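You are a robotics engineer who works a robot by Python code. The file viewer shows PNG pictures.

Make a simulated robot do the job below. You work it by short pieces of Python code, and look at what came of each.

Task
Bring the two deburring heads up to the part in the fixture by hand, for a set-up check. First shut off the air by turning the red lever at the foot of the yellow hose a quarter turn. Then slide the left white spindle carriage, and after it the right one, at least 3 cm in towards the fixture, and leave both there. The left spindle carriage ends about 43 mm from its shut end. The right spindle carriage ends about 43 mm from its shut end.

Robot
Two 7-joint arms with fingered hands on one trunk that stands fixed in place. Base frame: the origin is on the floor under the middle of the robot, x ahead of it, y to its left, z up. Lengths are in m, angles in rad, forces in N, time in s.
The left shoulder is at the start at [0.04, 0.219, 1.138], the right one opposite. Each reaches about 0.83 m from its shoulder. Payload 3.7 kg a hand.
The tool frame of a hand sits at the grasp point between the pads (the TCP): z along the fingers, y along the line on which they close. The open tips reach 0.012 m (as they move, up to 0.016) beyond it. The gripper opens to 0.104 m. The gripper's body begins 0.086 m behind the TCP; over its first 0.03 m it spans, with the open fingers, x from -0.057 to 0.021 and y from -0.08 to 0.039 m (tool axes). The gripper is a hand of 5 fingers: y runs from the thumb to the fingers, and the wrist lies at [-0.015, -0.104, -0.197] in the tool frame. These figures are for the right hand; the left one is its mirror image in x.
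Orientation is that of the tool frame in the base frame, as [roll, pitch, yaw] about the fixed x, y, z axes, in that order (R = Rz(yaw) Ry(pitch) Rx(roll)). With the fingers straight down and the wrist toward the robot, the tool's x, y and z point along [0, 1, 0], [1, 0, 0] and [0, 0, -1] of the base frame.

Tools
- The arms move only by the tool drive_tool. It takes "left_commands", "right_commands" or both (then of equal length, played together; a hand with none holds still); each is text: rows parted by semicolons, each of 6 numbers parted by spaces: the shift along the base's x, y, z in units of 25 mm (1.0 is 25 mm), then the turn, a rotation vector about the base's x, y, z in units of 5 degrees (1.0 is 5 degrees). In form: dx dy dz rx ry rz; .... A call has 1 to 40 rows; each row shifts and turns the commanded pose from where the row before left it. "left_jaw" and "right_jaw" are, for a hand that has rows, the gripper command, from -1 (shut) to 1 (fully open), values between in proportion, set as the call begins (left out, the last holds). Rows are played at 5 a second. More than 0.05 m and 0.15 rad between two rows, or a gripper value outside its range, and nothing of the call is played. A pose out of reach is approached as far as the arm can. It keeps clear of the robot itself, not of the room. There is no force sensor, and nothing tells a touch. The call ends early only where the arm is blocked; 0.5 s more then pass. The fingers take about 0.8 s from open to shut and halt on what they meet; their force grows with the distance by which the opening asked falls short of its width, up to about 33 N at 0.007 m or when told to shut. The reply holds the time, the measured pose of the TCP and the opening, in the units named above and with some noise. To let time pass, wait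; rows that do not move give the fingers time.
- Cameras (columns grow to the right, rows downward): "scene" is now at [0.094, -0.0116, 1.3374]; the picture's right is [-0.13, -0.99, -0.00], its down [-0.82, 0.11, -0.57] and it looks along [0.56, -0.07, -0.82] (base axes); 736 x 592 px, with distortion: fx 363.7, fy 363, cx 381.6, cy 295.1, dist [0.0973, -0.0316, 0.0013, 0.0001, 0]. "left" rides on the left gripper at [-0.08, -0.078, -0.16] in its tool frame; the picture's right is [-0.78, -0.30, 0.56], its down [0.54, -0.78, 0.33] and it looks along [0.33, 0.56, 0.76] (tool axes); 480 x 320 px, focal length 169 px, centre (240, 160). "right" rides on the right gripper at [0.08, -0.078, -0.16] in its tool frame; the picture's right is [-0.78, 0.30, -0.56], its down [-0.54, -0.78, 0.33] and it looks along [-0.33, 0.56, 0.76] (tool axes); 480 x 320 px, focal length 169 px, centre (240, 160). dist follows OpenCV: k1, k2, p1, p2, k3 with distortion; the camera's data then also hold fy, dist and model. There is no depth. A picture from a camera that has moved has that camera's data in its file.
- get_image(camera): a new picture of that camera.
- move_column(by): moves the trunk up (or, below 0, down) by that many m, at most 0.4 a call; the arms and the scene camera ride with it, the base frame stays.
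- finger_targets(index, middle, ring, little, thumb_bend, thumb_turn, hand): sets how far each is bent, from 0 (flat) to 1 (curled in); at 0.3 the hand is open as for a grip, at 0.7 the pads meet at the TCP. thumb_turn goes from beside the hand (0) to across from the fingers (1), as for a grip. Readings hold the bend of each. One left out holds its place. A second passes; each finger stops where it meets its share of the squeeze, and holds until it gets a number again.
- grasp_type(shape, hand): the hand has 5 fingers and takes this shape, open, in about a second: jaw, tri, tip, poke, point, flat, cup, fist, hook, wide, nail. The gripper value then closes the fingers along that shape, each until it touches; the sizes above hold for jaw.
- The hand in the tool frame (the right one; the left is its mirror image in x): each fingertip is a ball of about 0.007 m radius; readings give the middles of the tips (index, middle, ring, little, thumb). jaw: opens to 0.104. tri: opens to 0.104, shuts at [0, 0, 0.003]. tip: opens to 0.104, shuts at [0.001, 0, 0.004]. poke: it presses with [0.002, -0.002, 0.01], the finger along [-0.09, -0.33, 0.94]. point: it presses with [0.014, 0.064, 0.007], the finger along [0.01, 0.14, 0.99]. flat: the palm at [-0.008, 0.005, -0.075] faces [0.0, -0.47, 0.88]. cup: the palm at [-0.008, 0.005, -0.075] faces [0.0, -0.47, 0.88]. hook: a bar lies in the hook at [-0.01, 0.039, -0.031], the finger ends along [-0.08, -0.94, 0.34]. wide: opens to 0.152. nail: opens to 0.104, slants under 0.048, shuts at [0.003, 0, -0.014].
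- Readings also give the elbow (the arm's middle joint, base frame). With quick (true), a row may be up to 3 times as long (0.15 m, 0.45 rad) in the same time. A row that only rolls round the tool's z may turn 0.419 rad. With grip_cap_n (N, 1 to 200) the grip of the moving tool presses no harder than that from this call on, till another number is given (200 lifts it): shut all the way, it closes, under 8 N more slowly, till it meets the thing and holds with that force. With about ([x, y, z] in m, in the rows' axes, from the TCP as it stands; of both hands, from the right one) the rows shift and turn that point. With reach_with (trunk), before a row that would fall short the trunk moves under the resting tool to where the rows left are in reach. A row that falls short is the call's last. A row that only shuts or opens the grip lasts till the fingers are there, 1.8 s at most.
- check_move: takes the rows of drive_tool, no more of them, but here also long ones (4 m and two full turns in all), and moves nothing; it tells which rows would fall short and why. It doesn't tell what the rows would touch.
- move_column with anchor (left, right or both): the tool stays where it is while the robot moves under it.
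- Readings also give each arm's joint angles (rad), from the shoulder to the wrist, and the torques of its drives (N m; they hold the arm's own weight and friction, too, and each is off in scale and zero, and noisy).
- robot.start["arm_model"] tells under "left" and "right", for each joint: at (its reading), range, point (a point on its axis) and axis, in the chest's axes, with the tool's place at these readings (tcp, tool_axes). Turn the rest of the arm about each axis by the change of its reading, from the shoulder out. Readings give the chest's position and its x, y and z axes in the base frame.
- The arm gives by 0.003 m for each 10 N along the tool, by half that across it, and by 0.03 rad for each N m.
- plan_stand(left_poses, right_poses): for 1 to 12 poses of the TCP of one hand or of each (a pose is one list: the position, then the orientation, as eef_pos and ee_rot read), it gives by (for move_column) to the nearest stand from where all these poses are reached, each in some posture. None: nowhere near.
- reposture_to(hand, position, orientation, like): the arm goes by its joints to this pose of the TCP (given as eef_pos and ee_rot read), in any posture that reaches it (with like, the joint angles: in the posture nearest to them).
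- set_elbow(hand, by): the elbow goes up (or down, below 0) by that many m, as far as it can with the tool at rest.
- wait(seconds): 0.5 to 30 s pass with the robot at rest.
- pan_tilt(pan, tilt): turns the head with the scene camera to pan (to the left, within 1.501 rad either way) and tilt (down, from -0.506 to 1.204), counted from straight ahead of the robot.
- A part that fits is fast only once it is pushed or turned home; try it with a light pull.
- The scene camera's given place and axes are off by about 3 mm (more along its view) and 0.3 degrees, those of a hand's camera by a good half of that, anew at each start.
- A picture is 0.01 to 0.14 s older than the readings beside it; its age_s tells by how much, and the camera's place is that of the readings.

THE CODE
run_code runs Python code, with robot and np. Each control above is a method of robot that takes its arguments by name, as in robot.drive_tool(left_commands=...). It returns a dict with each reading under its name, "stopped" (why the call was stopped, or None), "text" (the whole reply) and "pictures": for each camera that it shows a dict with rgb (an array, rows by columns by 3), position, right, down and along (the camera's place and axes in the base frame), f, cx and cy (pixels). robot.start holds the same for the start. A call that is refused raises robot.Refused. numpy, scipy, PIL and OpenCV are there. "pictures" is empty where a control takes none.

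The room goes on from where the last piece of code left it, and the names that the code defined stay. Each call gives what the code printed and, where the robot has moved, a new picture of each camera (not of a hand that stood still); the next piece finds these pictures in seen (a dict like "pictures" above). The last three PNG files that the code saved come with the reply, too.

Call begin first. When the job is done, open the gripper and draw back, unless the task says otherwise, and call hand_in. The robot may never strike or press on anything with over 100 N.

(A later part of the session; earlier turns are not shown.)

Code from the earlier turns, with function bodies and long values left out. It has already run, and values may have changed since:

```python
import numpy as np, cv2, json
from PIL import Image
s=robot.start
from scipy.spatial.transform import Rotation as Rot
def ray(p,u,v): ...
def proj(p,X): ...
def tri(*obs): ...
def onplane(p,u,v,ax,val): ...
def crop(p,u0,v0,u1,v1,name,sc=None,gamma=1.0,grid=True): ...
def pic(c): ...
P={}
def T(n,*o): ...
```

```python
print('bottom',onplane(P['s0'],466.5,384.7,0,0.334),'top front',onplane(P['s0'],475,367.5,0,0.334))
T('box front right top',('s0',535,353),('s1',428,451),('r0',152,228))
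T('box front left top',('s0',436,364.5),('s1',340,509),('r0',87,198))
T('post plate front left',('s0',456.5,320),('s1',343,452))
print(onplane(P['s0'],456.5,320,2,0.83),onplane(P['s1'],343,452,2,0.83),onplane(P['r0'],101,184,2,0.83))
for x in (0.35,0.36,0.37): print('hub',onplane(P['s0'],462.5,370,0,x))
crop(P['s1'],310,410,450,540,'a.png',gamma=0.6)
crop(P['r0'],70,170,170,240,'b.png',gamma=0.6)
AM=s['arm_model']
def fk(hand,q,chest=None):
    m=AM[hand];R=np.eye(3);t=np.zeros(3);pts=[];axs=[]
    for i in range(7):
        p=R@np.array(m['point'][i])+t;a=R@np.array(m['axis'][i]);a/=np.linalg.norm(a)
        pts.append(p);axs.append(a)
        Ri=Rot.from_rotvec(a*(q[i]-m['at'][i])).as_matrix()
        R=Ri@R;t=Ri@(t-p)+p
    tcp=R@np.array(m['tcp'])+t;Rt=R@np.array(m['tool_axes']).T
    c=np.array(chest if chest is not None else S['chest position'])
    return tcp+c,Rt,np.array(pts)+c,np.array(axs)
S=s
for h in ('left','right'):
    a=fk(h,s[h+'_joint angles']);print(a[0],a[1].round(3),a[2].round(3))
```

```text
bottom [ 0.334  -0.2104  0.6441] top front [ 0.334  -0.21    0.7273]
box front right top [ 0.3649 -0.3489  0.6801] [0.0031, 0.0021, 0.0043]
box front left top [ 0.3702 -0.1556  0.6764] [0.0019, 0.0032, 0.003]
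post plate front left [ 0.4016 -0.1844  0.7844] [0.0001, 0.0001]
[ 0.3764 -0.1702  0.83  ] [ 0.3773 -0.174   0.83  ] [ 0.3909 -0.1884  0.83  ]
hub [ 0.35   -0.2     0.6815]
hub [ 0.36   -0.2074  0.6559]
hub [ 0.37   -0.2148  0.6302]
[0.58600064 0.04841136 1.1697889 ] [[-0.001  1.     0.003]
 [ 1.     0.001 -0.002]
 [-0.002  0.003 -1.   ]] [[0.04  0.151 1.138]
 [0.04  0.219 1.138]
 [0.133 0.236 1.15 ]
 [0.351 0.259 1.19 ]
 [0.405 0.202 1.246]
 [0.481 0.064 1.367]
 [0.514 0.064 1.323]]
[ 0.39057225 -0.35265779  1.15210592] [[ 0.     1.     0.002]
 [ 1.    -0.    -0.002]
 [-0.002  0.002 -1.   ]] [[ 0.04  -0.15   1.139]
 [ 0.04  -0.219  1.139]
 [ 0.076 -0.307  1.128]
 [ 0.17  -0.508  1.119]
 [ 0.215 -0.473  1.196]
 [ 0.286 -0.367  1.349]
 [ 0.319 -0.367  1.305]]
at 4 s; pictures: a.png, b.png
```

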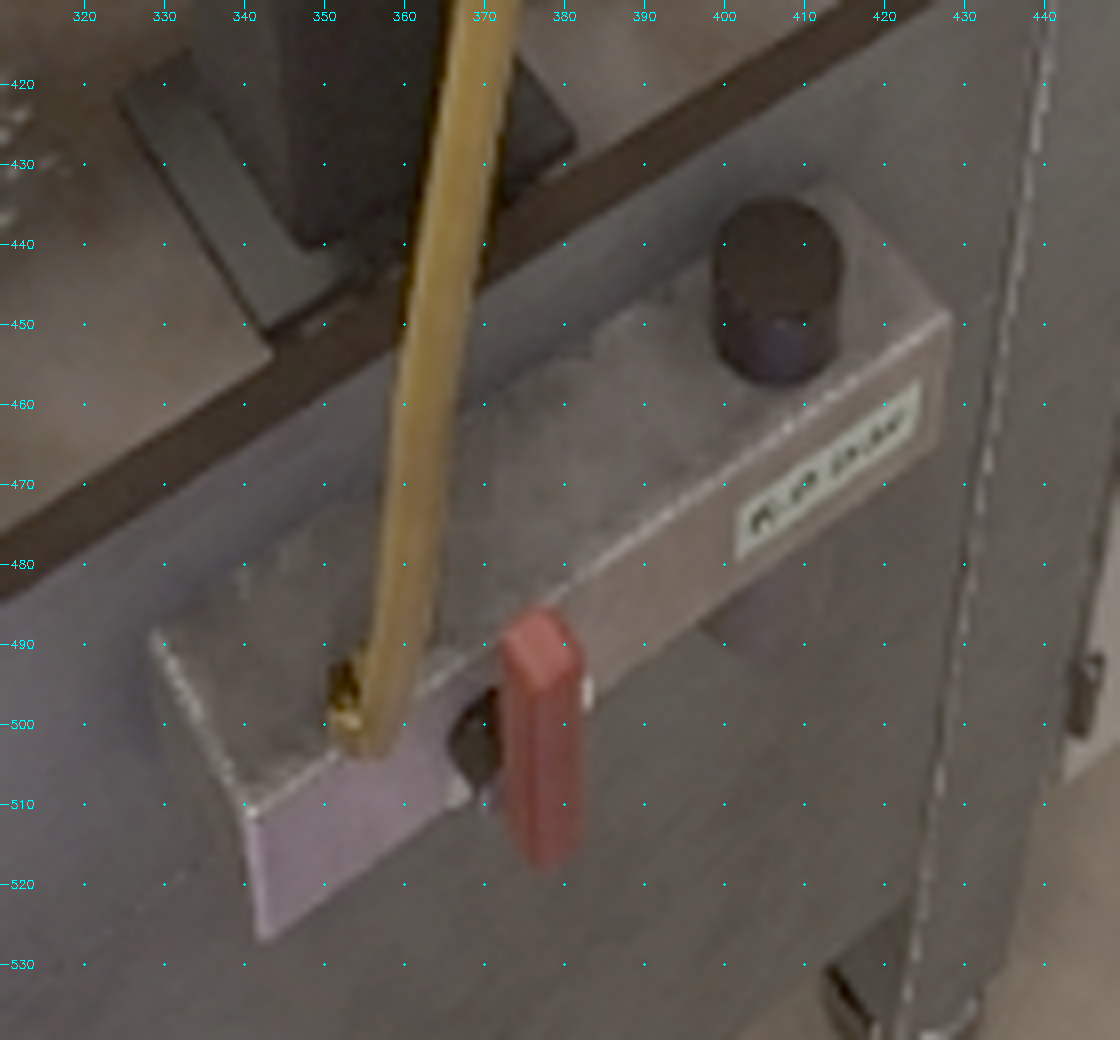

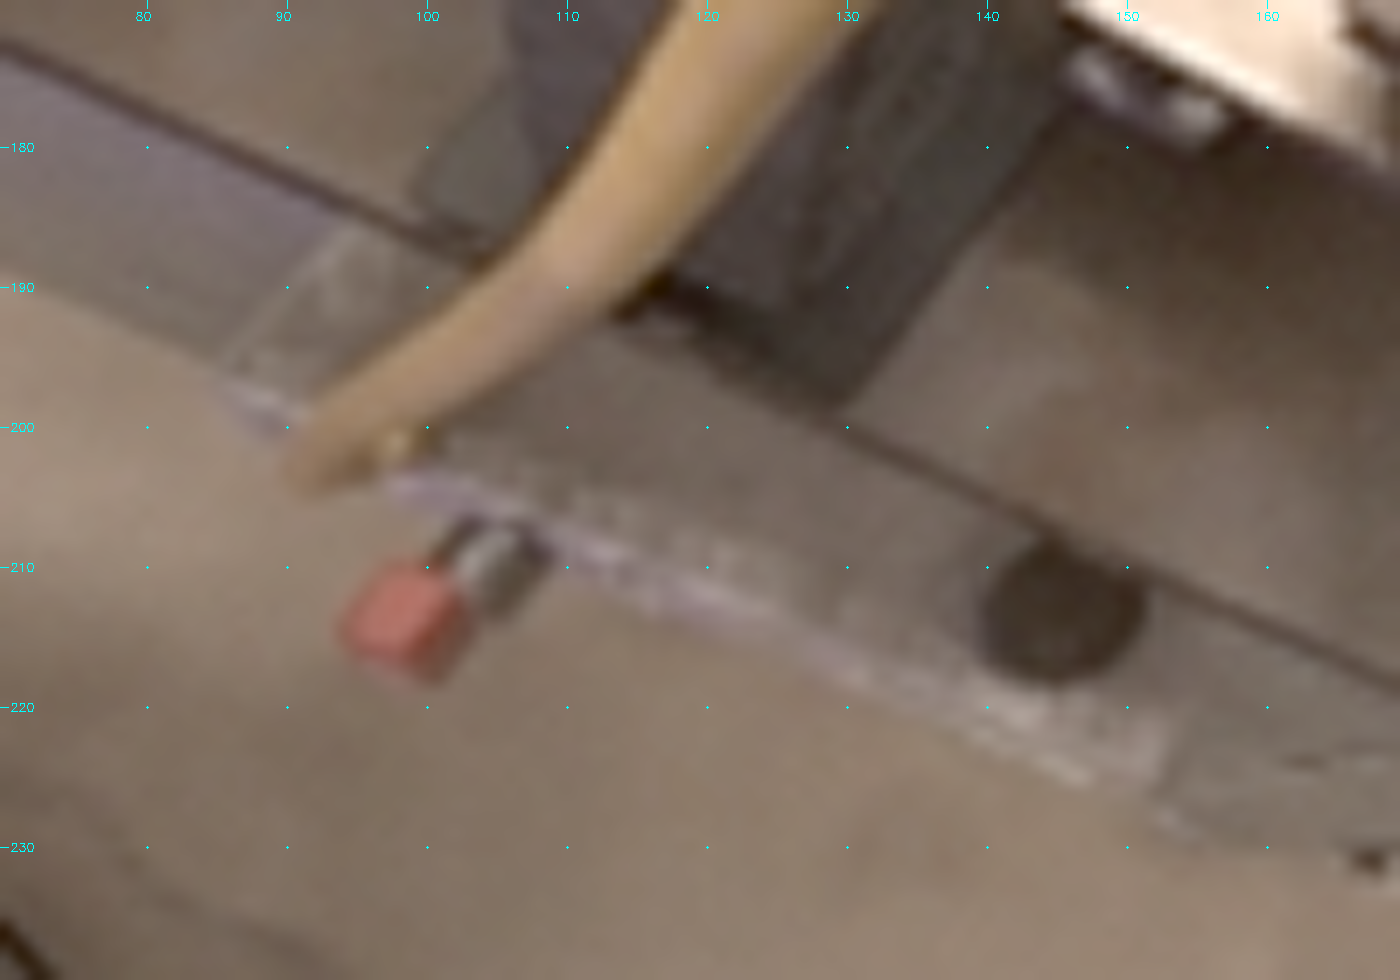

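```python
def upd(r):
    global S
    if 'right_eef_pos' in r: S=r
    return r
def pose(h): return np.array(S[h+'_eef_pos']),Rot.from_euler('xyz',S[h+'_ee_rot'])
def rows(p0,R0,wps,step=0.02,astep=0.08):
    out=[]
    for p1,R1 in wps:
        p1=p0 if p1 is None else np.array(p1,float);R1=R0 if R1 is None else R1
        d=p1-p0;w=(R1*R0.inv()).as_rotvec()
        n=int(max(1,np.ceil(np.linalg.norm(d)/step),np.ceil(np.linalg.norm(w)/astep)))
        out+=[np.r_[d/n/0.025,w/n/np.radians(5)]]*n
        p0,R0=p1,R1
    return out
def txt(rs): return '; '.join(' '.join('%.4f'%x for x in r) for r in rs)
def rep(h):
    print(h,'pos',S[h+'_eef_pos'],'rot',S[h+'_ee_rot'],'w',S[h+'_width'],'q',S[h+'_joint angles'],'tau',S[h+'_joint torques'],'elbow',S[h+'_elbow'],'chest z',S['chest position'][2],'stopped',S['stopped'])
def chk(h,wps,**k):
    r=robot.check_move(**{h+'_commands':txt(rows(*pose(h),wps,step=0.1,astep=0.3))},**k);print(r['text']);return r
def go(h,wps,step=0.02,astep=0.08,jaw=None,quiet=False,**k):
    rs=rows(*pose(h),wps,step,astep)
    for i in range(0,len(rs),40):
        kw={h+'_commands':txt(rs[i:i+40])}
        if jaw is not None: kw[h+'_jaw']=jaw
        r=upd(robot.drive_tool(**kw,**k))
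        if r['stopped']: print(r['text']);break
    if not quiet: rep(h)
    return r
def RM(z,y):
    z=np.array(z,float);z/=np.linalg.norm(z);y=np.array(y,float);y-=z*(y@z);y/=np.linalg.norm(y)
    return Rot.from_matrix(np.c_[np.cross(y,z),y,z])
def pl(p,R): return list(map(float,p))+list(map(float,R.as_euler('xyz')))
upd(robot.pan_tilt(pan=-0.3,tilt=0.9))
Rdown=RM([0,0,-1],[1,0,0])
chk('right',[([0.24,-0.38,1.12],None),([0.22,-0.40,0.85],None)])
chk('left',[([0.45,0.15,1.2],None),([0.26,0.36,1.15],None),([0.22,0.40,0.85],None)])
```

```text
right hand would fall short: row 3, 4, 5 (row 3: joint 4 at its end (1 is at the shoulder); short by 0.019 m and 0.0 rad; another posture of the arm reaches the last pose; with reach_with the robot looks for a place from which the rows are in reach)
right fingertips at the last pose, as now bent (base frame): [[0.277, -0.393, 0.849], [0.278, -0.41, 0.848], [0.278, -0.427, 0.852], [0.276, -0.442, 0.871], [0.16, -0.399, 0.85]]
left hand would fall short: row 7, 8, 9 (row 7: joint 4 at its end (1 is at the shoulder); short by 0.048 m and 0.0 rad; another posture of the arm reaches the last pose; with reach_with the robot looks for a place from which the rows are in reach)
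left fingertips at the last pose, as now bent (base frame): [[0.277, 0.395, 0.848], [0.278, 0.412, 0.847], [0.279, 0.429, 0.851], [0.276, 0.444, 0.87], [0.16, 0.401, 0.849]]
at 6 s; pictures: scene
```

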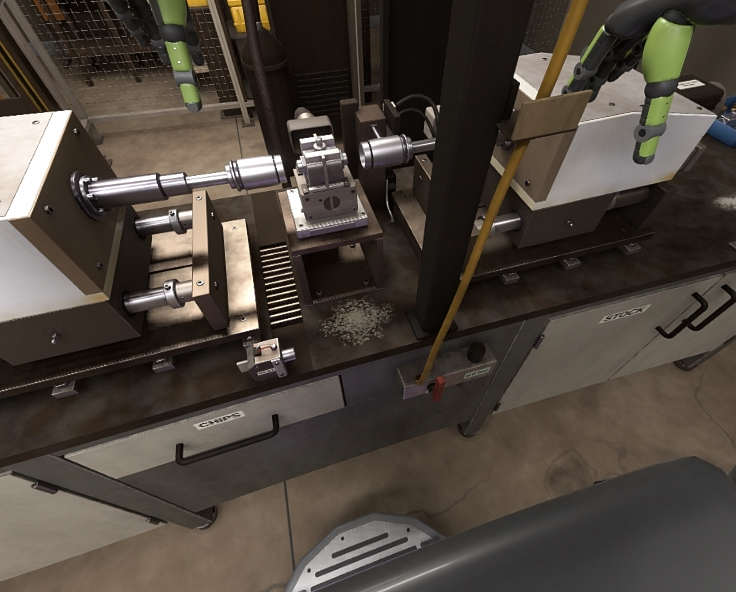

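```python
Rf=RM([1,0,0],[0,-1,0])
Rf30=RM([1,0,-0.58],[0,-1,0])
Rmid=RM([0.3,0,-1],[1,-0.5,0])
chk('right',[([0.29,-0.45,1.13],None),([0.27,-0.48,0.85],None),([0.26,-0.42,0.75],Rf30),([0.26,-0.25,0.70],Rf30)])
chk('right',[([0.29,-0.45,1.13],None),([0.27,-0.48,0.85],None),([0.26,-0.42,0.75],Rf),([0.26,-0.25,0.70],Rf)])
piv=np.array([0.34,-0.21,0.655])
for nm,R0 in (('f',Rf),('f30',Rf30)):
  for sg in (1,-1):
    ps=[]
    for a in (0,30,60,90):
        Q=Rot.from_rotvec([sg*np.radians(a),0,0])
        ps.append(pl(piv+Q.apply([0,0,0.06]),Q*R0))
    print(nm,sg,robot.plan_stand(right_poses=ps)['text'])
```

```text
right hand would fall short: row 10, 11, 12, 13, 14 (row 10: joint 2, 3 at its end (1 is at the shoulder); short by 0.017 m and 0.244 rad; another posture of the arm reaches the last pose; with reach_with the robot looks for a place from which the rows are in reach)
right fingertips at the last pose, as now bent (base frame): [[0.265, -0.307, 0.706], [0.257, -0.308, 0.691], [0.245, -0.308, 0.678], [0.221, -0.306, 0.675], [0.261, -0.19, 0.701]]
right hand would fall short: row 9, 10, 11, 12, 13, 14 (row 9: joint 2, 3 at its end (1 is at the shoulder); short by 0.009 m and 0.14 rad; another posture of the arm reaches the last pose; with reach_with the robot looks for a place from which the rows are in reach)
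right fingertips at the last pose, as now bent (base frame): [[0.262, -0.307, 0.708], [0.263, -0.308, 0.691], [0.259, -0.308, 0.674], [0.24, -0.306, 0.659], [0.261, -0.19, 0.702]]
solution.py:74: UserWarning: Gimbal lock detected. Setting third angle to zero since it is not possible to uniquely determine all angles.
f 1 by: 0.0
f -1 by: -0.2
f30 1 by: 0.0
f30 -1 by: -0.1
at 6 s; pictures: scene
```

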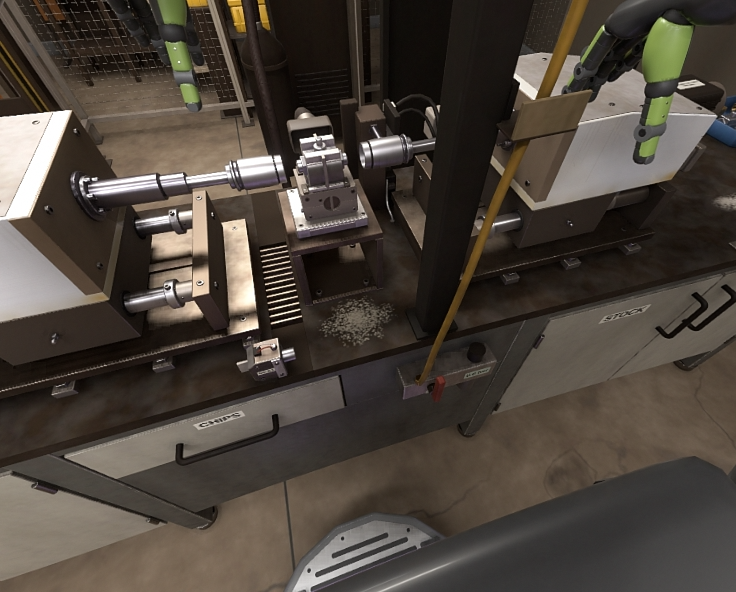

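```python
import warnings;warnings.filterwarnings('ignore')
from scipy.optimize import least_squares
def ik(h,p,R,q0,chest=None,wq=0.01,margin=0.05):
    rg=np.array(AM[h]['range']);lo=rg[:,0]+margin;hi=rg[:,1]-margin
    Rm=R.as_matrix();q0=np.clip(q0,lo+1e-4,hi-1e-4)
    def f(q):
        t,Rt,pts,ax=fk(h,q,chest)
        return np.r_[(t-p)*5,Rot.from_matrix(Rt@Rm.T).as_rotvec(),wq*(q-q0)]
    r=least_squares(f,q0,bounds=(lo,hi),max_nfev=60)
    return r.x,np.linalg.norm(r.fun[:6])
def fam(h,p,R,n=14,chest=None,seed=0):
    rg=np.array(AM[h]['range']);rs=np.random.RandomState(seed);out=[]
    for i in range(n):
        q,e=ik(h,np.array(p),R,rs.uniform(rg[:,0],rg[:,1])*0.7,chest,wq=0.003)
        if e<0.01: out.append(q)
    out.sort(key=lambda q:(np.sign(q[5]),q[2]))
    for q in out: print(q.round(2),'elbow',fk(h,q,chest)[2][3].round(2),'wr',fk(h,q,chest)[2][5].round(2))
    return out
import time;t=time.time()
print('Rf');a=fam('right',[0.34,-0.21,0.715],Rf)
print('Rf30');a=fam('right',[0.34,-0.21,0.715],Rf30)
print(time.time()-t)
```

```text
Rf
[-0.13  0.4  -1.04  1.55 -1.43 -1.68 -2.71] elbow [ 0.01 -0.33  0.84] wr [ 0.14 -0.11  0.7 ]
[-0.4   0.14 -0.56  1.55 -1.81 -1.29 -2.69] elbow [-0.07 -0.25  0.84] wr [ 0.14 -0.11  0.7 ]
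[-0.53 -0.2  -0.15  1.55 -2.28 -0.94 -2.49] elbow [-0.1  -0.15  0.86] wr [ 0.14 -0.11  0.7 ]
[-0.53 -0.25 -0.09  1.55 -2.37 -0.89 -2.44] elbow [-0.1  -0.14  0.86] wr [ 0.14 -0.11  0.7 ]
[-0.1   0.41 -1.08  1.55  1.75  1.71  0.44] elbow [ 0.02 -0.33  0.84] wr [ 0.14 -0.11  0.7 ]
[-0.36  0.2  -0.64  1.55  1.41  1.36  0.44] elbow [-0.05 -0.27  0.84] wr [ 0.14 -0.11  0.7 ]
[-0.48 -0.02 -0.35  1.55  1.12  1.1   0.53] elbow [-0.09 -0.21  0.85] wr [ 0.14 -0.11  0.7 ]
[-0.53 -0.24 -0.11  1.55  0.8   0.9   0.69] elbow [-0.1  -0.14  0.86] wr [ 0.14 -0.11  0.7 ]
[-0.54 -0.35  0.01  1.55  0.6   0.82  0.81] elbow [-0.09 -0.11  0.87] wr [ 0.14 -0.11  0.7 ]
Rf30
[-0.18  0.46 -0.93  1.95 -1.02 -1.65  2.95] elbow [ 0.   -0.35  0.85] wr [ 0.16 -0.11  0.8 ]
[-0.48  0.12 -0.5   1.95 -1.29 -1.21  2.76] elbow [-0.09 -0.25  0.85] wr [ 0.16 -0.11  0.8 ]
[-0.52  0.04 -0.43  1.95 -1.34 -1.12  2.73] elbow [-0.1  -0.22  0.85] wr [ 0.16 -0.11  0.8 ]
[-0.61 -0.24 -0.2   1.95 -1.5  -0.8   2.67] elbow [-0.12 -0.14  0.88] wr [ 0.16 -0.11  0.8 ]
[-0.17  0.47 -0.95  1.95  2.13  1.67 -0.18] elbow [ 0.   -0.35  0.85] wr [ 0.16 -0.11  0.8 ]
[-0.58 -0.13 -0.29  1.95  1.7   0.93 -0.45] elbow [-0.12 -0.17  0.87] wr [ 0.16 -0.11  0.8 ]
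[-0.63 -0.35 -0.13  1.95  1.57  0.68 -0.47] elbow [-0.12 -0.11  0.89] wr [ 0.16 -0.11  0.8 ]
[-0.63 -0.35 -0.13  1.95  1.57  0.68 -0.47] elbow [-0.12 -0.11  0.89] wr [ 0.16 -0.11  0.8 ]
2.5829670429229736
at 6 s; pictures: none, as the robot has not moved
```

```python
chk('right',[([0.29,-0.45,1.13],None),([0.27,-0.48,0.85],None),([0.22,-0.36,0.66],None),([0.21,-0.30,0.64],None)])
Ri=RM([1,0,0],[0,1,0])
print('Ri');a=fam('right',[0.34,-0.21,0.715],Ri)
print('Ri end');a=fam('right',[0.34,-0.27,0.655],Rot.from_rotvec([np.pi/2,0,0])*Ri)
print('Rf end');a=fam('right',[0.34,-0.27,0.655],Rot.from_rotvec([np.pi/2,0,0])*Rf)
```

```text
every row is in reach
right fingertips at the last pose, as now bent (base frame): [[0.267, -0.293, 0.639], [0.268, -0.31, 0.638], [0.268, -0.327, 0.642], [0.266, -0.342, 0.661], [0.15, -0.299, 0.64]]
Ri
[ 0.36  1.03 -1.73  1.7  -1.93 -1.08  1.07] elbow [ 0.1  -0.48  0.97] wr [ 0.14 -0.31  0.73]
[ 0.08  1.02 -1.34  1.7  -2.1  -0.93  1.16] elbow [ 0.06 -0.48  0.96] wr [ 0.14 -0.31  0.73]
[ 0.05  1.02 -1.31  1.7  -2.12 -0.92  1.17] elbow [ 0.05 -0.48  0.96] wr [ 0.14 -0.31  0.73]
[-0.59  0.37 -0.04  1.7   2.54 -0.71  2.36] elbow [-0.11 -0.33  0.88] wr [ 0.14 -0.31  0.73]
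[-0.19  0.96 -0.97  1.7   0.82  0.8  -1.85] elbow [ 0.02 -0.47  0.94] wr [ 0.14 -0.31  0.73]
[-0.32  0.89 -0.78  1.7   0.65  0.72 -1.74] elbow [-0.01 -0.46  0.94] wr [ 0.14 -0.31  0.73]
[-0.57  0.54 -0.22  1.7  -0.24  0.63 -1.06] elbow [-0.09 -0.38  0.9 ] wr [ 0.14 -0.31  0.73]
[-0.59  0.43 -0.11  1.7  -0.48  0.67 -0.88] elbow [-0.1  -0.35  0.89] wr [ 0.14 -0.31  0.73]
[-0.59  0.26  0.06  1.7  -0.79  0.78 -0.66] elbow [-0.11 -0.3   0.87] wr [ 0.14 -0.31  0.73]
[-0.45 -0.21  0.53  1.7  -1.38  1.25 -0.37] elbow [-0.08 -0.16  0.85] wr [ 0.14 -0.31  0.73]
Ri end
[ 0.12 -0.13  1.36  0.5   1.95 -1.96 -2.75] elbow [ 0.08 -0.2   0.82] wr [ 0.14 -0.29  0.55]
[ 0.12 -0.13  1.36  0.5   1.95 -1.96 -2.75] elbow [ 0.08 -0.2   0.82] wr [ 0.14 -0.29  0.55]
[ 0.12 -0.13  1.36  0.5   1.95 -1.96 -2.74] elbow [ 0.08 -0.2   0.82] wr [ 0.14 -0.29  0.55]
[-0.04  0.24 -0.54  0.5   0.58  1.82 -0.04] elbow [ 0.05 -0.28  0.83] wr [ 0.14 -0.29  0.55]
[-0.06  0.19 -0.33  0.5   0.38  1.8   0.01] elbow [ 0.04 -0.27  0.83] wr [ 0.14 -0.29  0.55]
[-0.07  0.16 -0.2   0.5   0.26  1.79  0.05] elbow [ 0.04 -0.27  0.82] wr [ 0.14 -0.29  0.55]
[-0.07  0.07  0.18  0.5  -0.09  1.78  0.15] elbow [ 0.04 -0.24  0.82] wr [ 0.14 -0.29  0.55]
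[-0.06  0.04  0.28  0.5  -0.19  1.78  0.18] elbow [ 0.04 -0.24  0.82] wr [ 0.14 -0.29  0.55]
[-0.   -0.06  0.77  0.5  -0.65  1.84  0.3 ] elbow [ 0.05 -0.21  0.82] wr [ 0.14 -0.28  0.55]
Rf end
[ 0.3   0.97 -1.62  1.87 -0.78 -1.07 -1.09] elbow [ 0.1  -0.47  0.95] wr [ 0.14 -0.25  0.76]
[ 0.06  0.96 -1.32  1.87 -0.81 -0.97 -1.21] elbow [ 0.06 -0.47  0.94] wr [ 0.14 -0.25  0.76]
[-0.26  0.86 -0.87  1.87 -0.83 -0.79 -1.43] elbow [-0.   -0.45  0.92] wr [ 0.14 -0.25  0.76]
[-0.33  0.81 -0.77  1.87 -0.83 -0.74 -1.49] elbow [-0.02 -0.44  0.92] wr [ 0.14 -0.25  0.76]
[-0.38  0.78 -0.7   1.87 -0.83 -0.7  -1.55] elbow [-0.03 -0.43  0.91] wr [ 0.14 -0.25  0.76]
[-0.43  0.73 -0.61  1.87 -0.81 -0.65 -1.62] elbow [-0.05 -0.42  0.91] wr [ 0.14 -0.25  0.76]
[-0.56  0.53 -0.35  1.87 -0.7  -0.49 -1.94] elbow [-0.09 -0.37  0.89] wr [ 0.14 -0.25  0.76]
[-0.56  0.52 -0.34  1.87 -0.69 -0.48 -1.96] elbow [-0.09 -0.37  0.89] wr [ 0.14 -0.25  0.76]
[ 0.05  0.96 -1.3   1.87  2.33  0.96  1.92] elbow [ 0.06 -0.47  0.94] wr [ 0.14 -0.26  0.76]
[-0.11  0.92 -1.09  1.87  2.31  0.88  1.83] elbow [ 0.03 -0.46  0.93] wr [ 0.14 -0.26  0.76]
[-0.52 -0.35  0.44  1.87 -2.36  0.57 -1.09] elbow [-0.09 -0.12  0.87] wr [ 0.14 -0.25  0.76]
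[-0.52 -0.35  0.44  1.87 -2.36  0.57 -1.09] elbow [-0.09 -0.12  0.87] wr [ 0.14 -0.25  0.76]
at 6 s; pictures: scene
```

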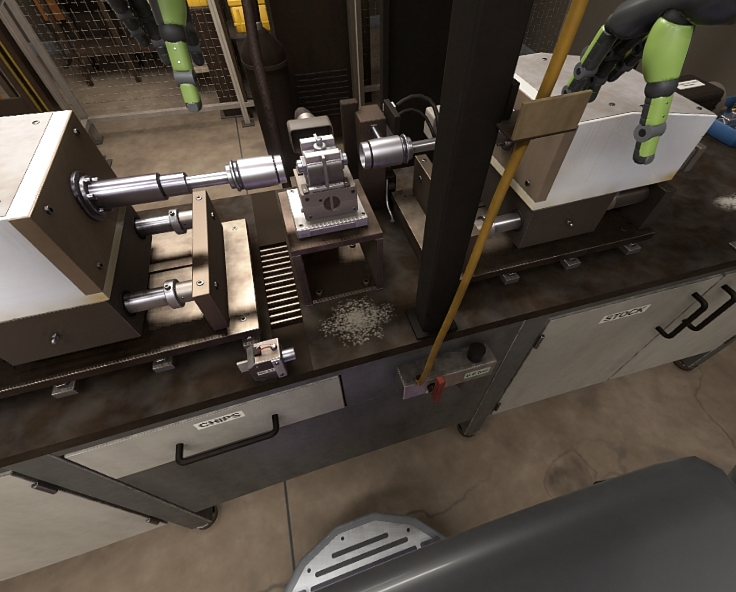

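```python
T('light curtain foot',('s1',620,318),('r0',293,296))
go('right',[([0.33,-0.39,1.15],None),([0.29,-0.45,1.13],None),([0.27,-0.48,0.85],None)])
go('right',[([0.22,-0.36,0.66],None),([0.21,-0.30,0.64],None)])
robot.wait(seconds=0.5)
P['r1']=pic('right');P['s4']=pic('scene')
print(proj(P['r1'],[[0.34,-0.21,0.73],[0.34,-0.21,0.655]]))
u,v=proj(P['r1'],[0.34,-0.21,0.68])[0].astype(int)
crop(P['r1'],max(0,u-70),max(0,v-55),u+70,v+55,'a.png',gamma=0.6)
```

```text
light curtain foot [ 0.3297 -0.8933  0.7834] [0.0013, 0.0013]
right pos [0.2711, -0.4787, 0.8516] rot [-3.139, -0.002, 1.571] w 0.1036 q [1.269, 2.107, -1.731, 2.203, 1.304, -0.504, 0.211] tau [-0.76, 4.13, 6.23, 1.56, 0.02, 0.66, 0.03] elbow [-0.0999, -0.502, 1.1754] chest z 1.1341 stopped None
right pos [0.2077, -0.3001, 0.6398] rot [-3.137, 0.001, 1.569] w 0.1036 q [0.785, 1.264, -2.227, 2.176, -0.572, -1.033, 2.1] tau [3.77, 6.93, 1.76, 4.56, -0.52, -0.39, 0.01] elbow [0.1123, -0.5171, 1.0498] chest z 1.1353 stopped None
[[255.68268933  12.8055067 ]
 [220.12345215  69.02375746]]
at 16 s; pictures: scene, right, a.png
```

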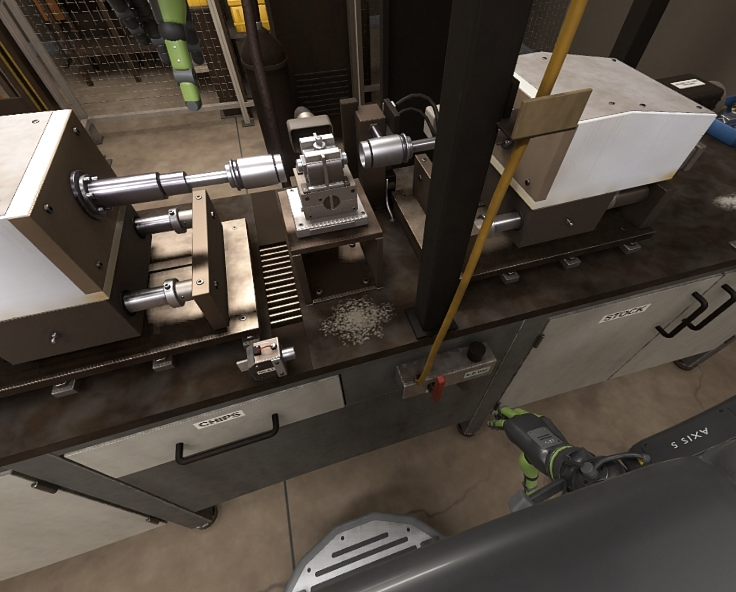

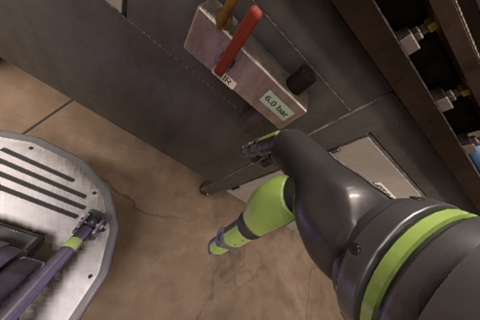

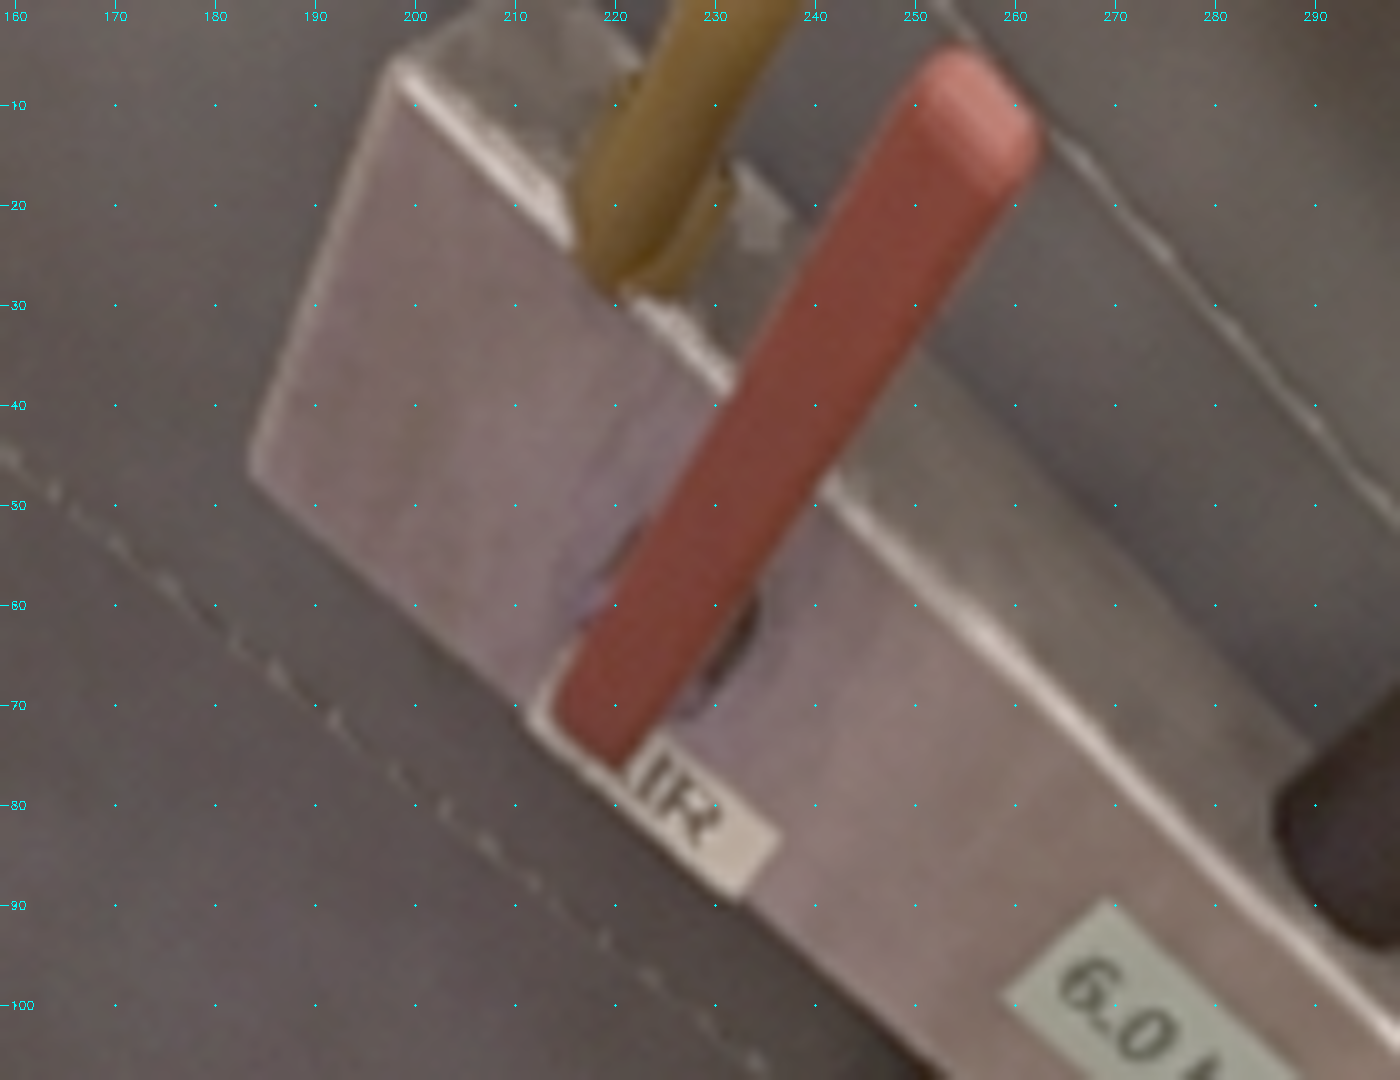

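```python
Rv=Rot.from_rotvec([0,-0.3,0])*Rdown
chk('right',[([0.25,-0.37,0.62],Rv),([0.25,-0.22,0.62],Rv)])
go('right',[([0.25,-0.37,0.62],Rv)]);robot.wait(seconds=0.5);P['r2']=pic('right')
go('right',[([0.25,-0.22,0.62],Rv)]);robot.wait(seconds=0.5);P['r3']=pic('right')
for k in ('r2','r3'):
    u,v=proj(P[k],[0.34,-0.21,0.68])[0].astype(int)
    crop(P[k],max(0,u-70),max(0,v-55),u+70,v+55,k+'.png',gamma=0.6)
```

```text
every row is in reach
right fingertips at the last pose, as now bent (base frame): [[0.306, -0.214, 0.634], [0.308, -0.231, 0.634], [0.307, -0.248, 0.638], [0.299, -0.263, 0.655], [0.195, -0.22, 0.6]]
right pos [0.2516, -0.3708, 0.6204] rot [2.842, -0.001, 1.57] w 0.1036 q [0.59, 1.265, -2.108, 1.847, -1.054, -1.059, 2.519] tau [2.84, 7.99, 1.3, 3.2, -0.44, -0.86, 0.04] elbow [0.0936, -0.5154, 1.0408] chest z 1.138 stopped None
right pos [0.2483, -0.2194, 0.6179] rot [2.843, 0.002, 1.572] w 0.1036 q [0.518, 0.93, -2.047, 2.002, -0.798, -1.381, 2.157] tau [4.57, 6.07, 1.54, 4.79, -0.89, -0.48, 0.06] elbow [0.1334, -0.465, 0.9585] chest z 1.1366 stopped None
at 20 s; pictures: scene, right, r2.png, r3.png
```

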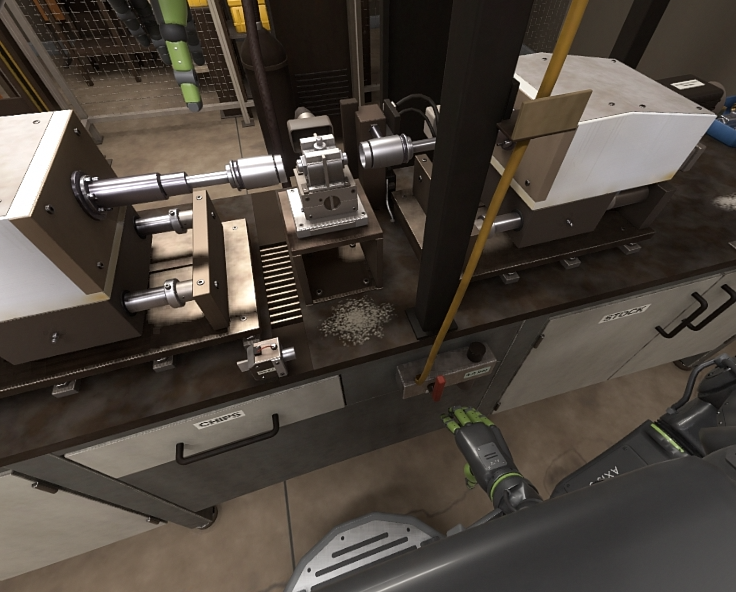

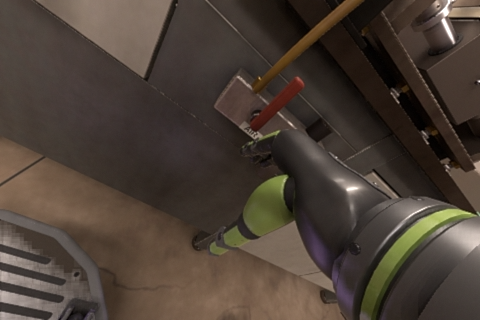

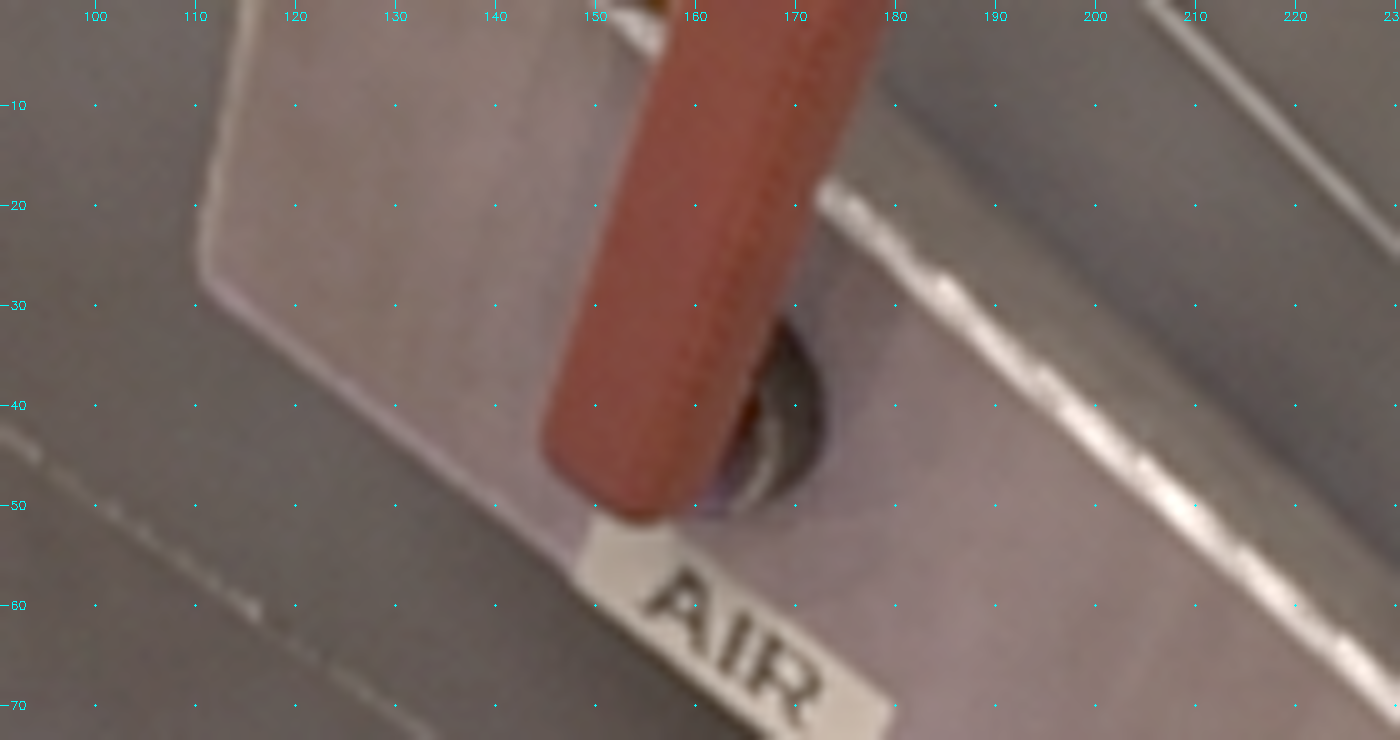

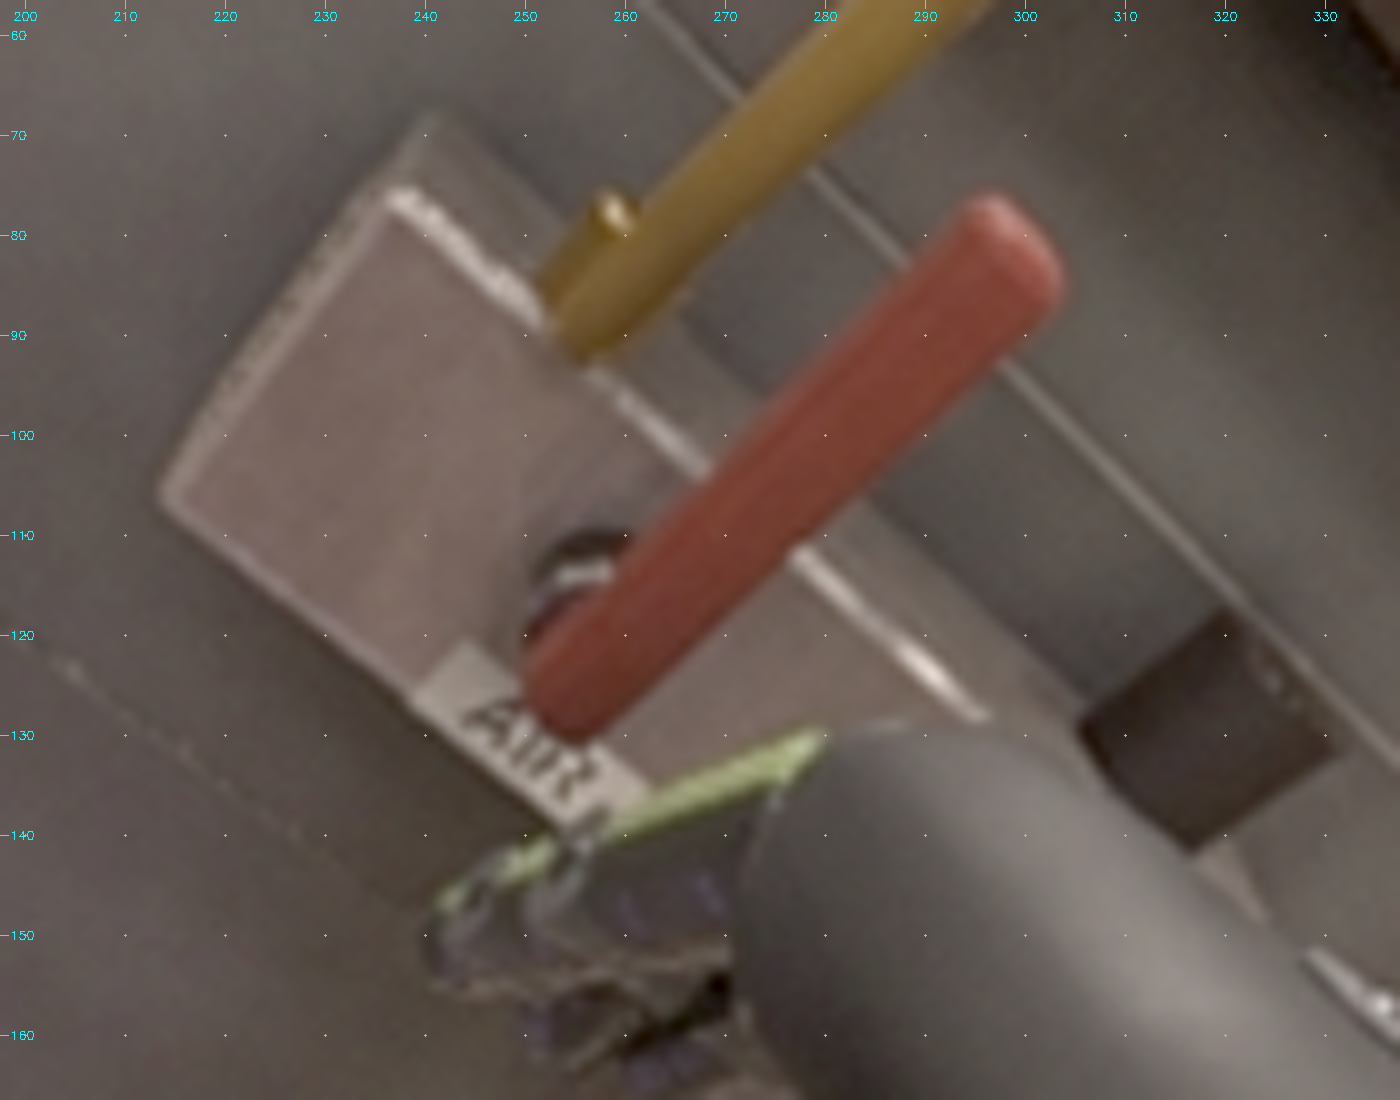

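```python
T('box TL',('r1',198.5,7),('r3',237.5,76.5),('s1',341,511),('s0',436,364.5))
T('box BL',('r1',183.5,46.5),('r2',110.5,27.5),('r3',214,106),('s1',342.5,527))
T('label TL/BL',('r2',147.5,57),('r3',238.5,126),('r1',211.3,71))
T('lever top',('r1',255.5,10.5),('r3',298,81),('s0',474.7,363.5),('s1',377,490),('r0',98,214.5))
def overlay(k,polys,box,name,gamma=0.6):
    p=P[k];u0,v0,u1,v1=box;u0=max(u0,0);v0=max(v0,0)
    sc=max(1,min(700//(u1-u0),700//(v1-v0))) if name is None else max(1,min(1400//(u1-u0),1100//(v1-v0)))
    im=p['rgb'][v0:v1,u0:u1];im=(255*(im/255.)**gamma).astype(np.uint8)
    im=cv2.resize(im,None,fx=sc,fy=sc,interpolation=cv2.INTER_CUBIC)
    for pts in polys:
        uv=(proj(p,pts)-[u0-.5,v0-.5])*sc
        cv2.polylines(im,[uv.round().astype(np.int32)],False,(0,255,0),1,cv2.LINE_AA)
    if name: Image.fromarray(im).save(name)
    return im
def boxl(lo,hi,Q=None,c=None):
    import itertools
    V=np.array(list(itertools.product(*zip(lo,hi))),float)
    if Q is not None: V=Q.apply(V-c)+c
    return [V[[i,j]] for i in range(8) for j in range(i) if bin(i^j).count('1')==1]
def circ(c,r,ax=0):
    t=np.linspace(0,2*np.pi,30);o=np.zeros((30,3));a,b=[i for i in range(3) if i!=ax];o[:,a]=r*np.cos(t);o[:,b]=r*np.sin(t);return o+c
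def sheet(ks,polys,c,name,half=50):
    ims=[]
    for k in ks:
        u,v=proj(P[k],c)[0].astype(int);H,W=P[k]['rgb'].shape[:2]
        u=min(max(u,half),W-half);v=min(max(v,half),H-half)
        ims.append(overlay(k,polys,(u-half,v-half,u+half,v+half),None))
    while len(ims)%2: ims.append(ims[0]*0)
    Image.fromarray(np.vstack([np.hstack(ims[i:i+2]) for i in range(0,len(ims),2)])).save(name)
pol=boxl([0.333,-0.218,0.646],[0.347,-0.204,0.731])+[circ([0.367,-0.211,0.655],0.011),circ([0.359,-0.211,0.655],0.011)]
sheet(['r1','r2','r3','s1'],pol,[0.34,-0.21,0.685],'a.png')
```

```text
box TL [ 0.3676 -0.1531  0.6807] [0.0013, 0.0004, 0.0018, 0.0002]
box BL [ 0.3666 -0.1519  0.6247] [0.0006, 0.0007, 0.0011, 0.0012]
label TL/BL [ 0.3663 -0.1994  0.6236] [0.0006, 0.0005, 0.0002]
lever top [ 0.3403 -0.21    0.7308] [0.0014, 0.0023, 0.0005, 0.0017, 0.0023]
at 20 s; pictures: a.png
```

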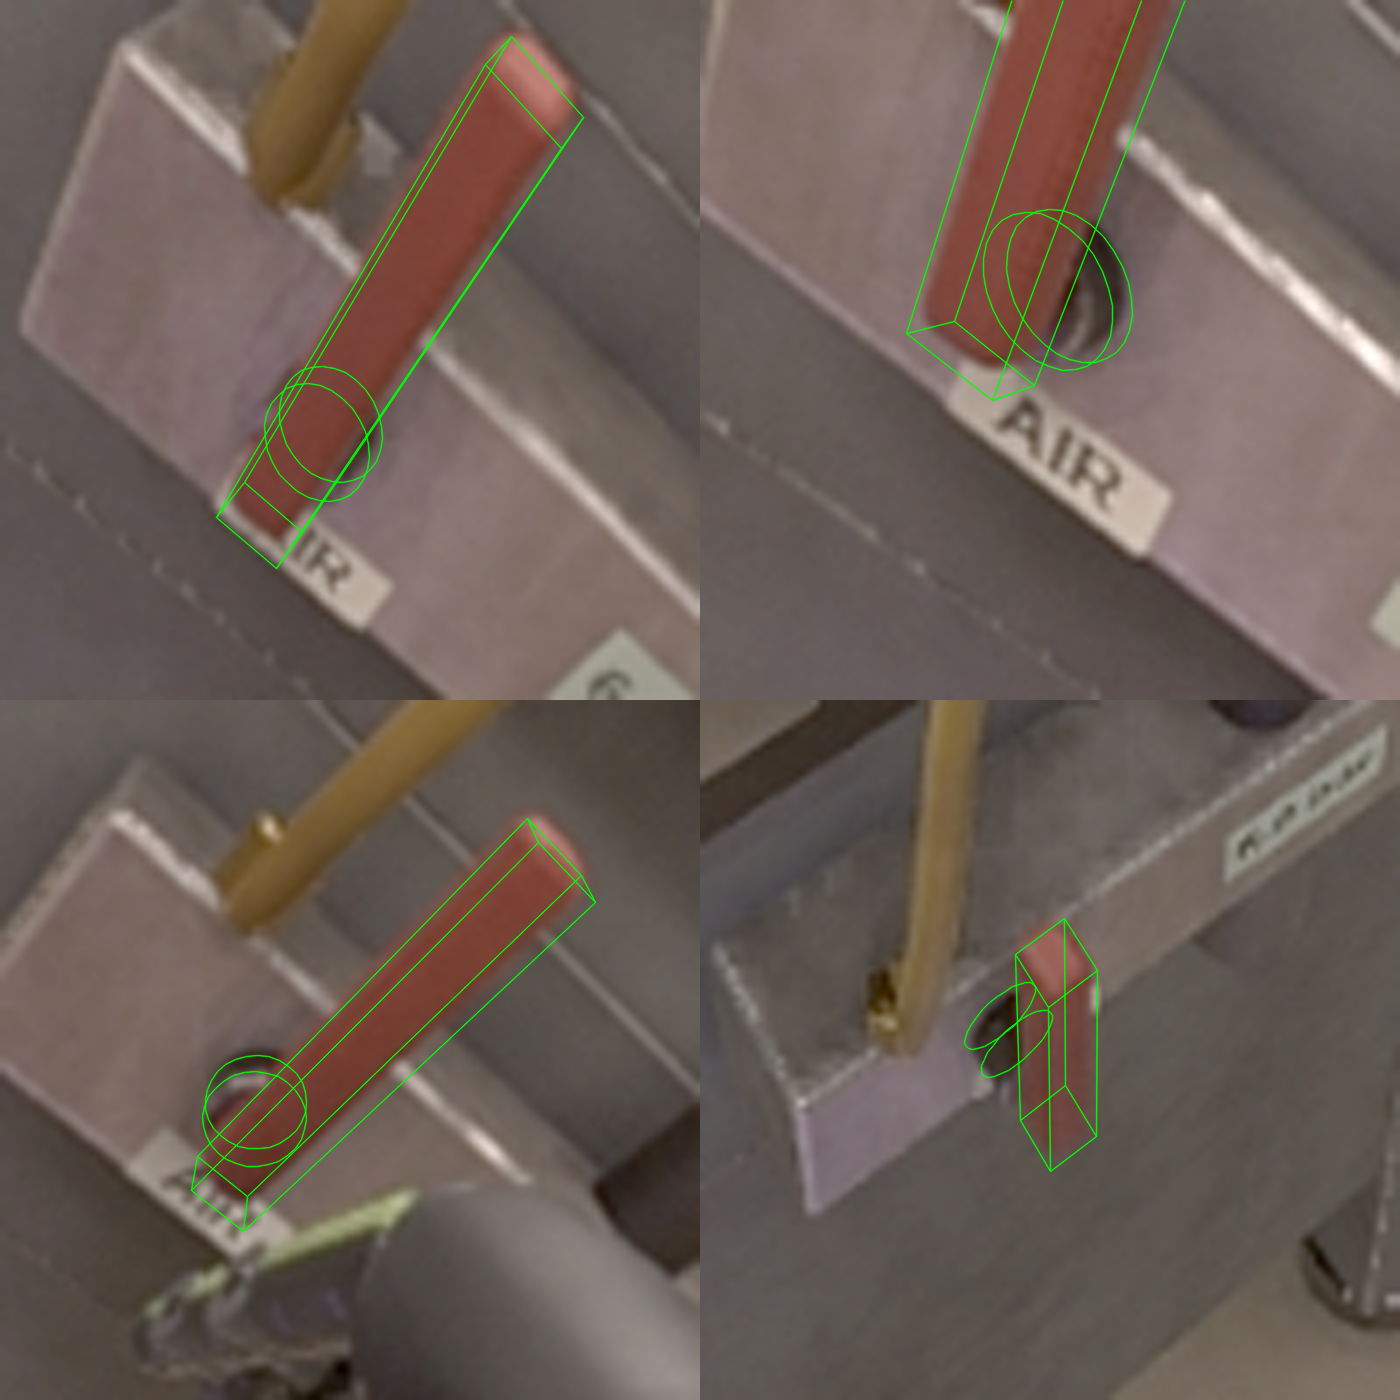

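```python
piv=np.array([0.34,-0.210,0.654])
def handpts(h,tcp,Rt):
    sg=1 if h=='right' else -1
    L=np.array([[0.007,0.06,0.01],[-0.045,0.06,-0.01],[0,-0.06,0.01],[0.08,-0.078,-0.16]])*[sg,1,1]
    return tcp+L@Rt.T
def jpath(h,q0,q1,n=9):
    for t in np.linspace(0,1,n):
        q=np.array(q0)*(1-t)+np.array(q1)*t;tc,Rt,pts,_=fk(h,q)
        hp=handpts(h,tc,Rt);print('%.2f'%t,'tcp',tc.round(2),'elb',pts[3].round(2),'wr',pts[5].round(2),'cam',hp[3].round(2),'maxx %.2f'%hp[:,0].max())
Rg=RM([1,0,-0.18],[0,-1,0])
for q0 in ([-0.1,0.41,-1.08,1.55,1.75,1.71,0.44],):
    q=np.array(q0)
    for a in (0,30,60,90):
        Q=Rot.from_rotvec([np.radians(a),0,0]);q,e=ik('right',piv+Q.apply([0,0,0.062]),Q*Rg,q);print(a,q.round(2),round(e,3))
qp,e=ik('right',np.array([0.25,-0.42,0.74]),Rg,np.array([-0.3,0.6,-0.9,1.7,1.75,1.5,0.3]));print(qp.round(2),e)
qa,e=ik('right',np.array([0.19,-0.42,0.64]),Rv,np.array(S['right_joint angles']));print(qa.round(2),e)
jpath('right',qa,qp)
```

```text
0 [-0.12  0.46 -1.07  1.72  1.87  1.68  0.23] 0.0
30 [-0.21  0.63 -0.94  1.94  2.17  1.43  0.59] 0.0
60 [-0.29  0.82 -0.83  1.99  2.38  1.03  1.03] 0.0
90 [-0.43  0.83 -0.6   1.85  2.3   0.47  1.55] 0.0
[-0.59  1.01 -0.76  1.89  1.94  1.56  0.68] 0.00010284280483635115
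[ 0.5   1.41 -2.16  1.83 -1.26 -1.11  2.7 ] 0.00020564710497091043
0.00 tcp [ 0.19 -0.42  0.64] elb [ 0.06 -0.53  1.07] wr [ 0.03 -0.43  0.8 ] cam [ 0.07 -0.34  0.77] maxx 0.25
0.12 tcp [ 0.12 -0.41  0.58] elb [ 0.06 -0.53  1.06] wr [ 0.04 -0.41  0.79] cam [ 0.07 -0.32  0.75] maxx 0.18
0.25 tcp [ 0.06 -0.34  0.56] elb [ 0.06 -0.52  1.04] wr [ 0.05 -0.39  0.78] cam [ 0.07 -0.29  0.75] maxx 0.11
0.38 tcp [ 0.03 -0.24  0.58] elb [ 0.05 -0.51  1.02] wr [ 0.05 -0.37  0.77] cam [ 0.08 -0.27  0.77] maxx 0.08
0.50 tcp [ 0.06 -0.16  0.64] elb [ 0.04 -0.51  1.01] wr [ 0.06 -0.35  0.76] cam [ 0.1  -0.26  0.8 ] maxx 0.11
0.62 tcp [ 0.14 -0.13  0.7 ] elb [ 0.02 -0.5   1.  ] wr [ 0.06 -0.33  0.76] cam [ 0.12 -0.28  0.83] maxx 0.20
0.75 tcp [ 0.23 -0.18  0.74] elb [-0.   -0.5   0.99] wr [ 0.06 -0.32  0.76] cam [ 0.12 -0.31  0.84] maxx 0.29
0.88 tcp [ 0.28 -0.29  0.75] elb [-0.02 -0.49  0.98] wr [ 0.06 -0.31  0.76] cam [ 0.11 -0.33  0.85] maxx 0.32
1.00 tcp [ 0.25 -0.42  0.74] elb [-0.05 -0.48  0.98] wr [ 0.05 -0.32  0.76] cam [ 0.11 -0.34  0.85] maxx 0.26
at 20 s; pictures: none, as the robot has not moved
```

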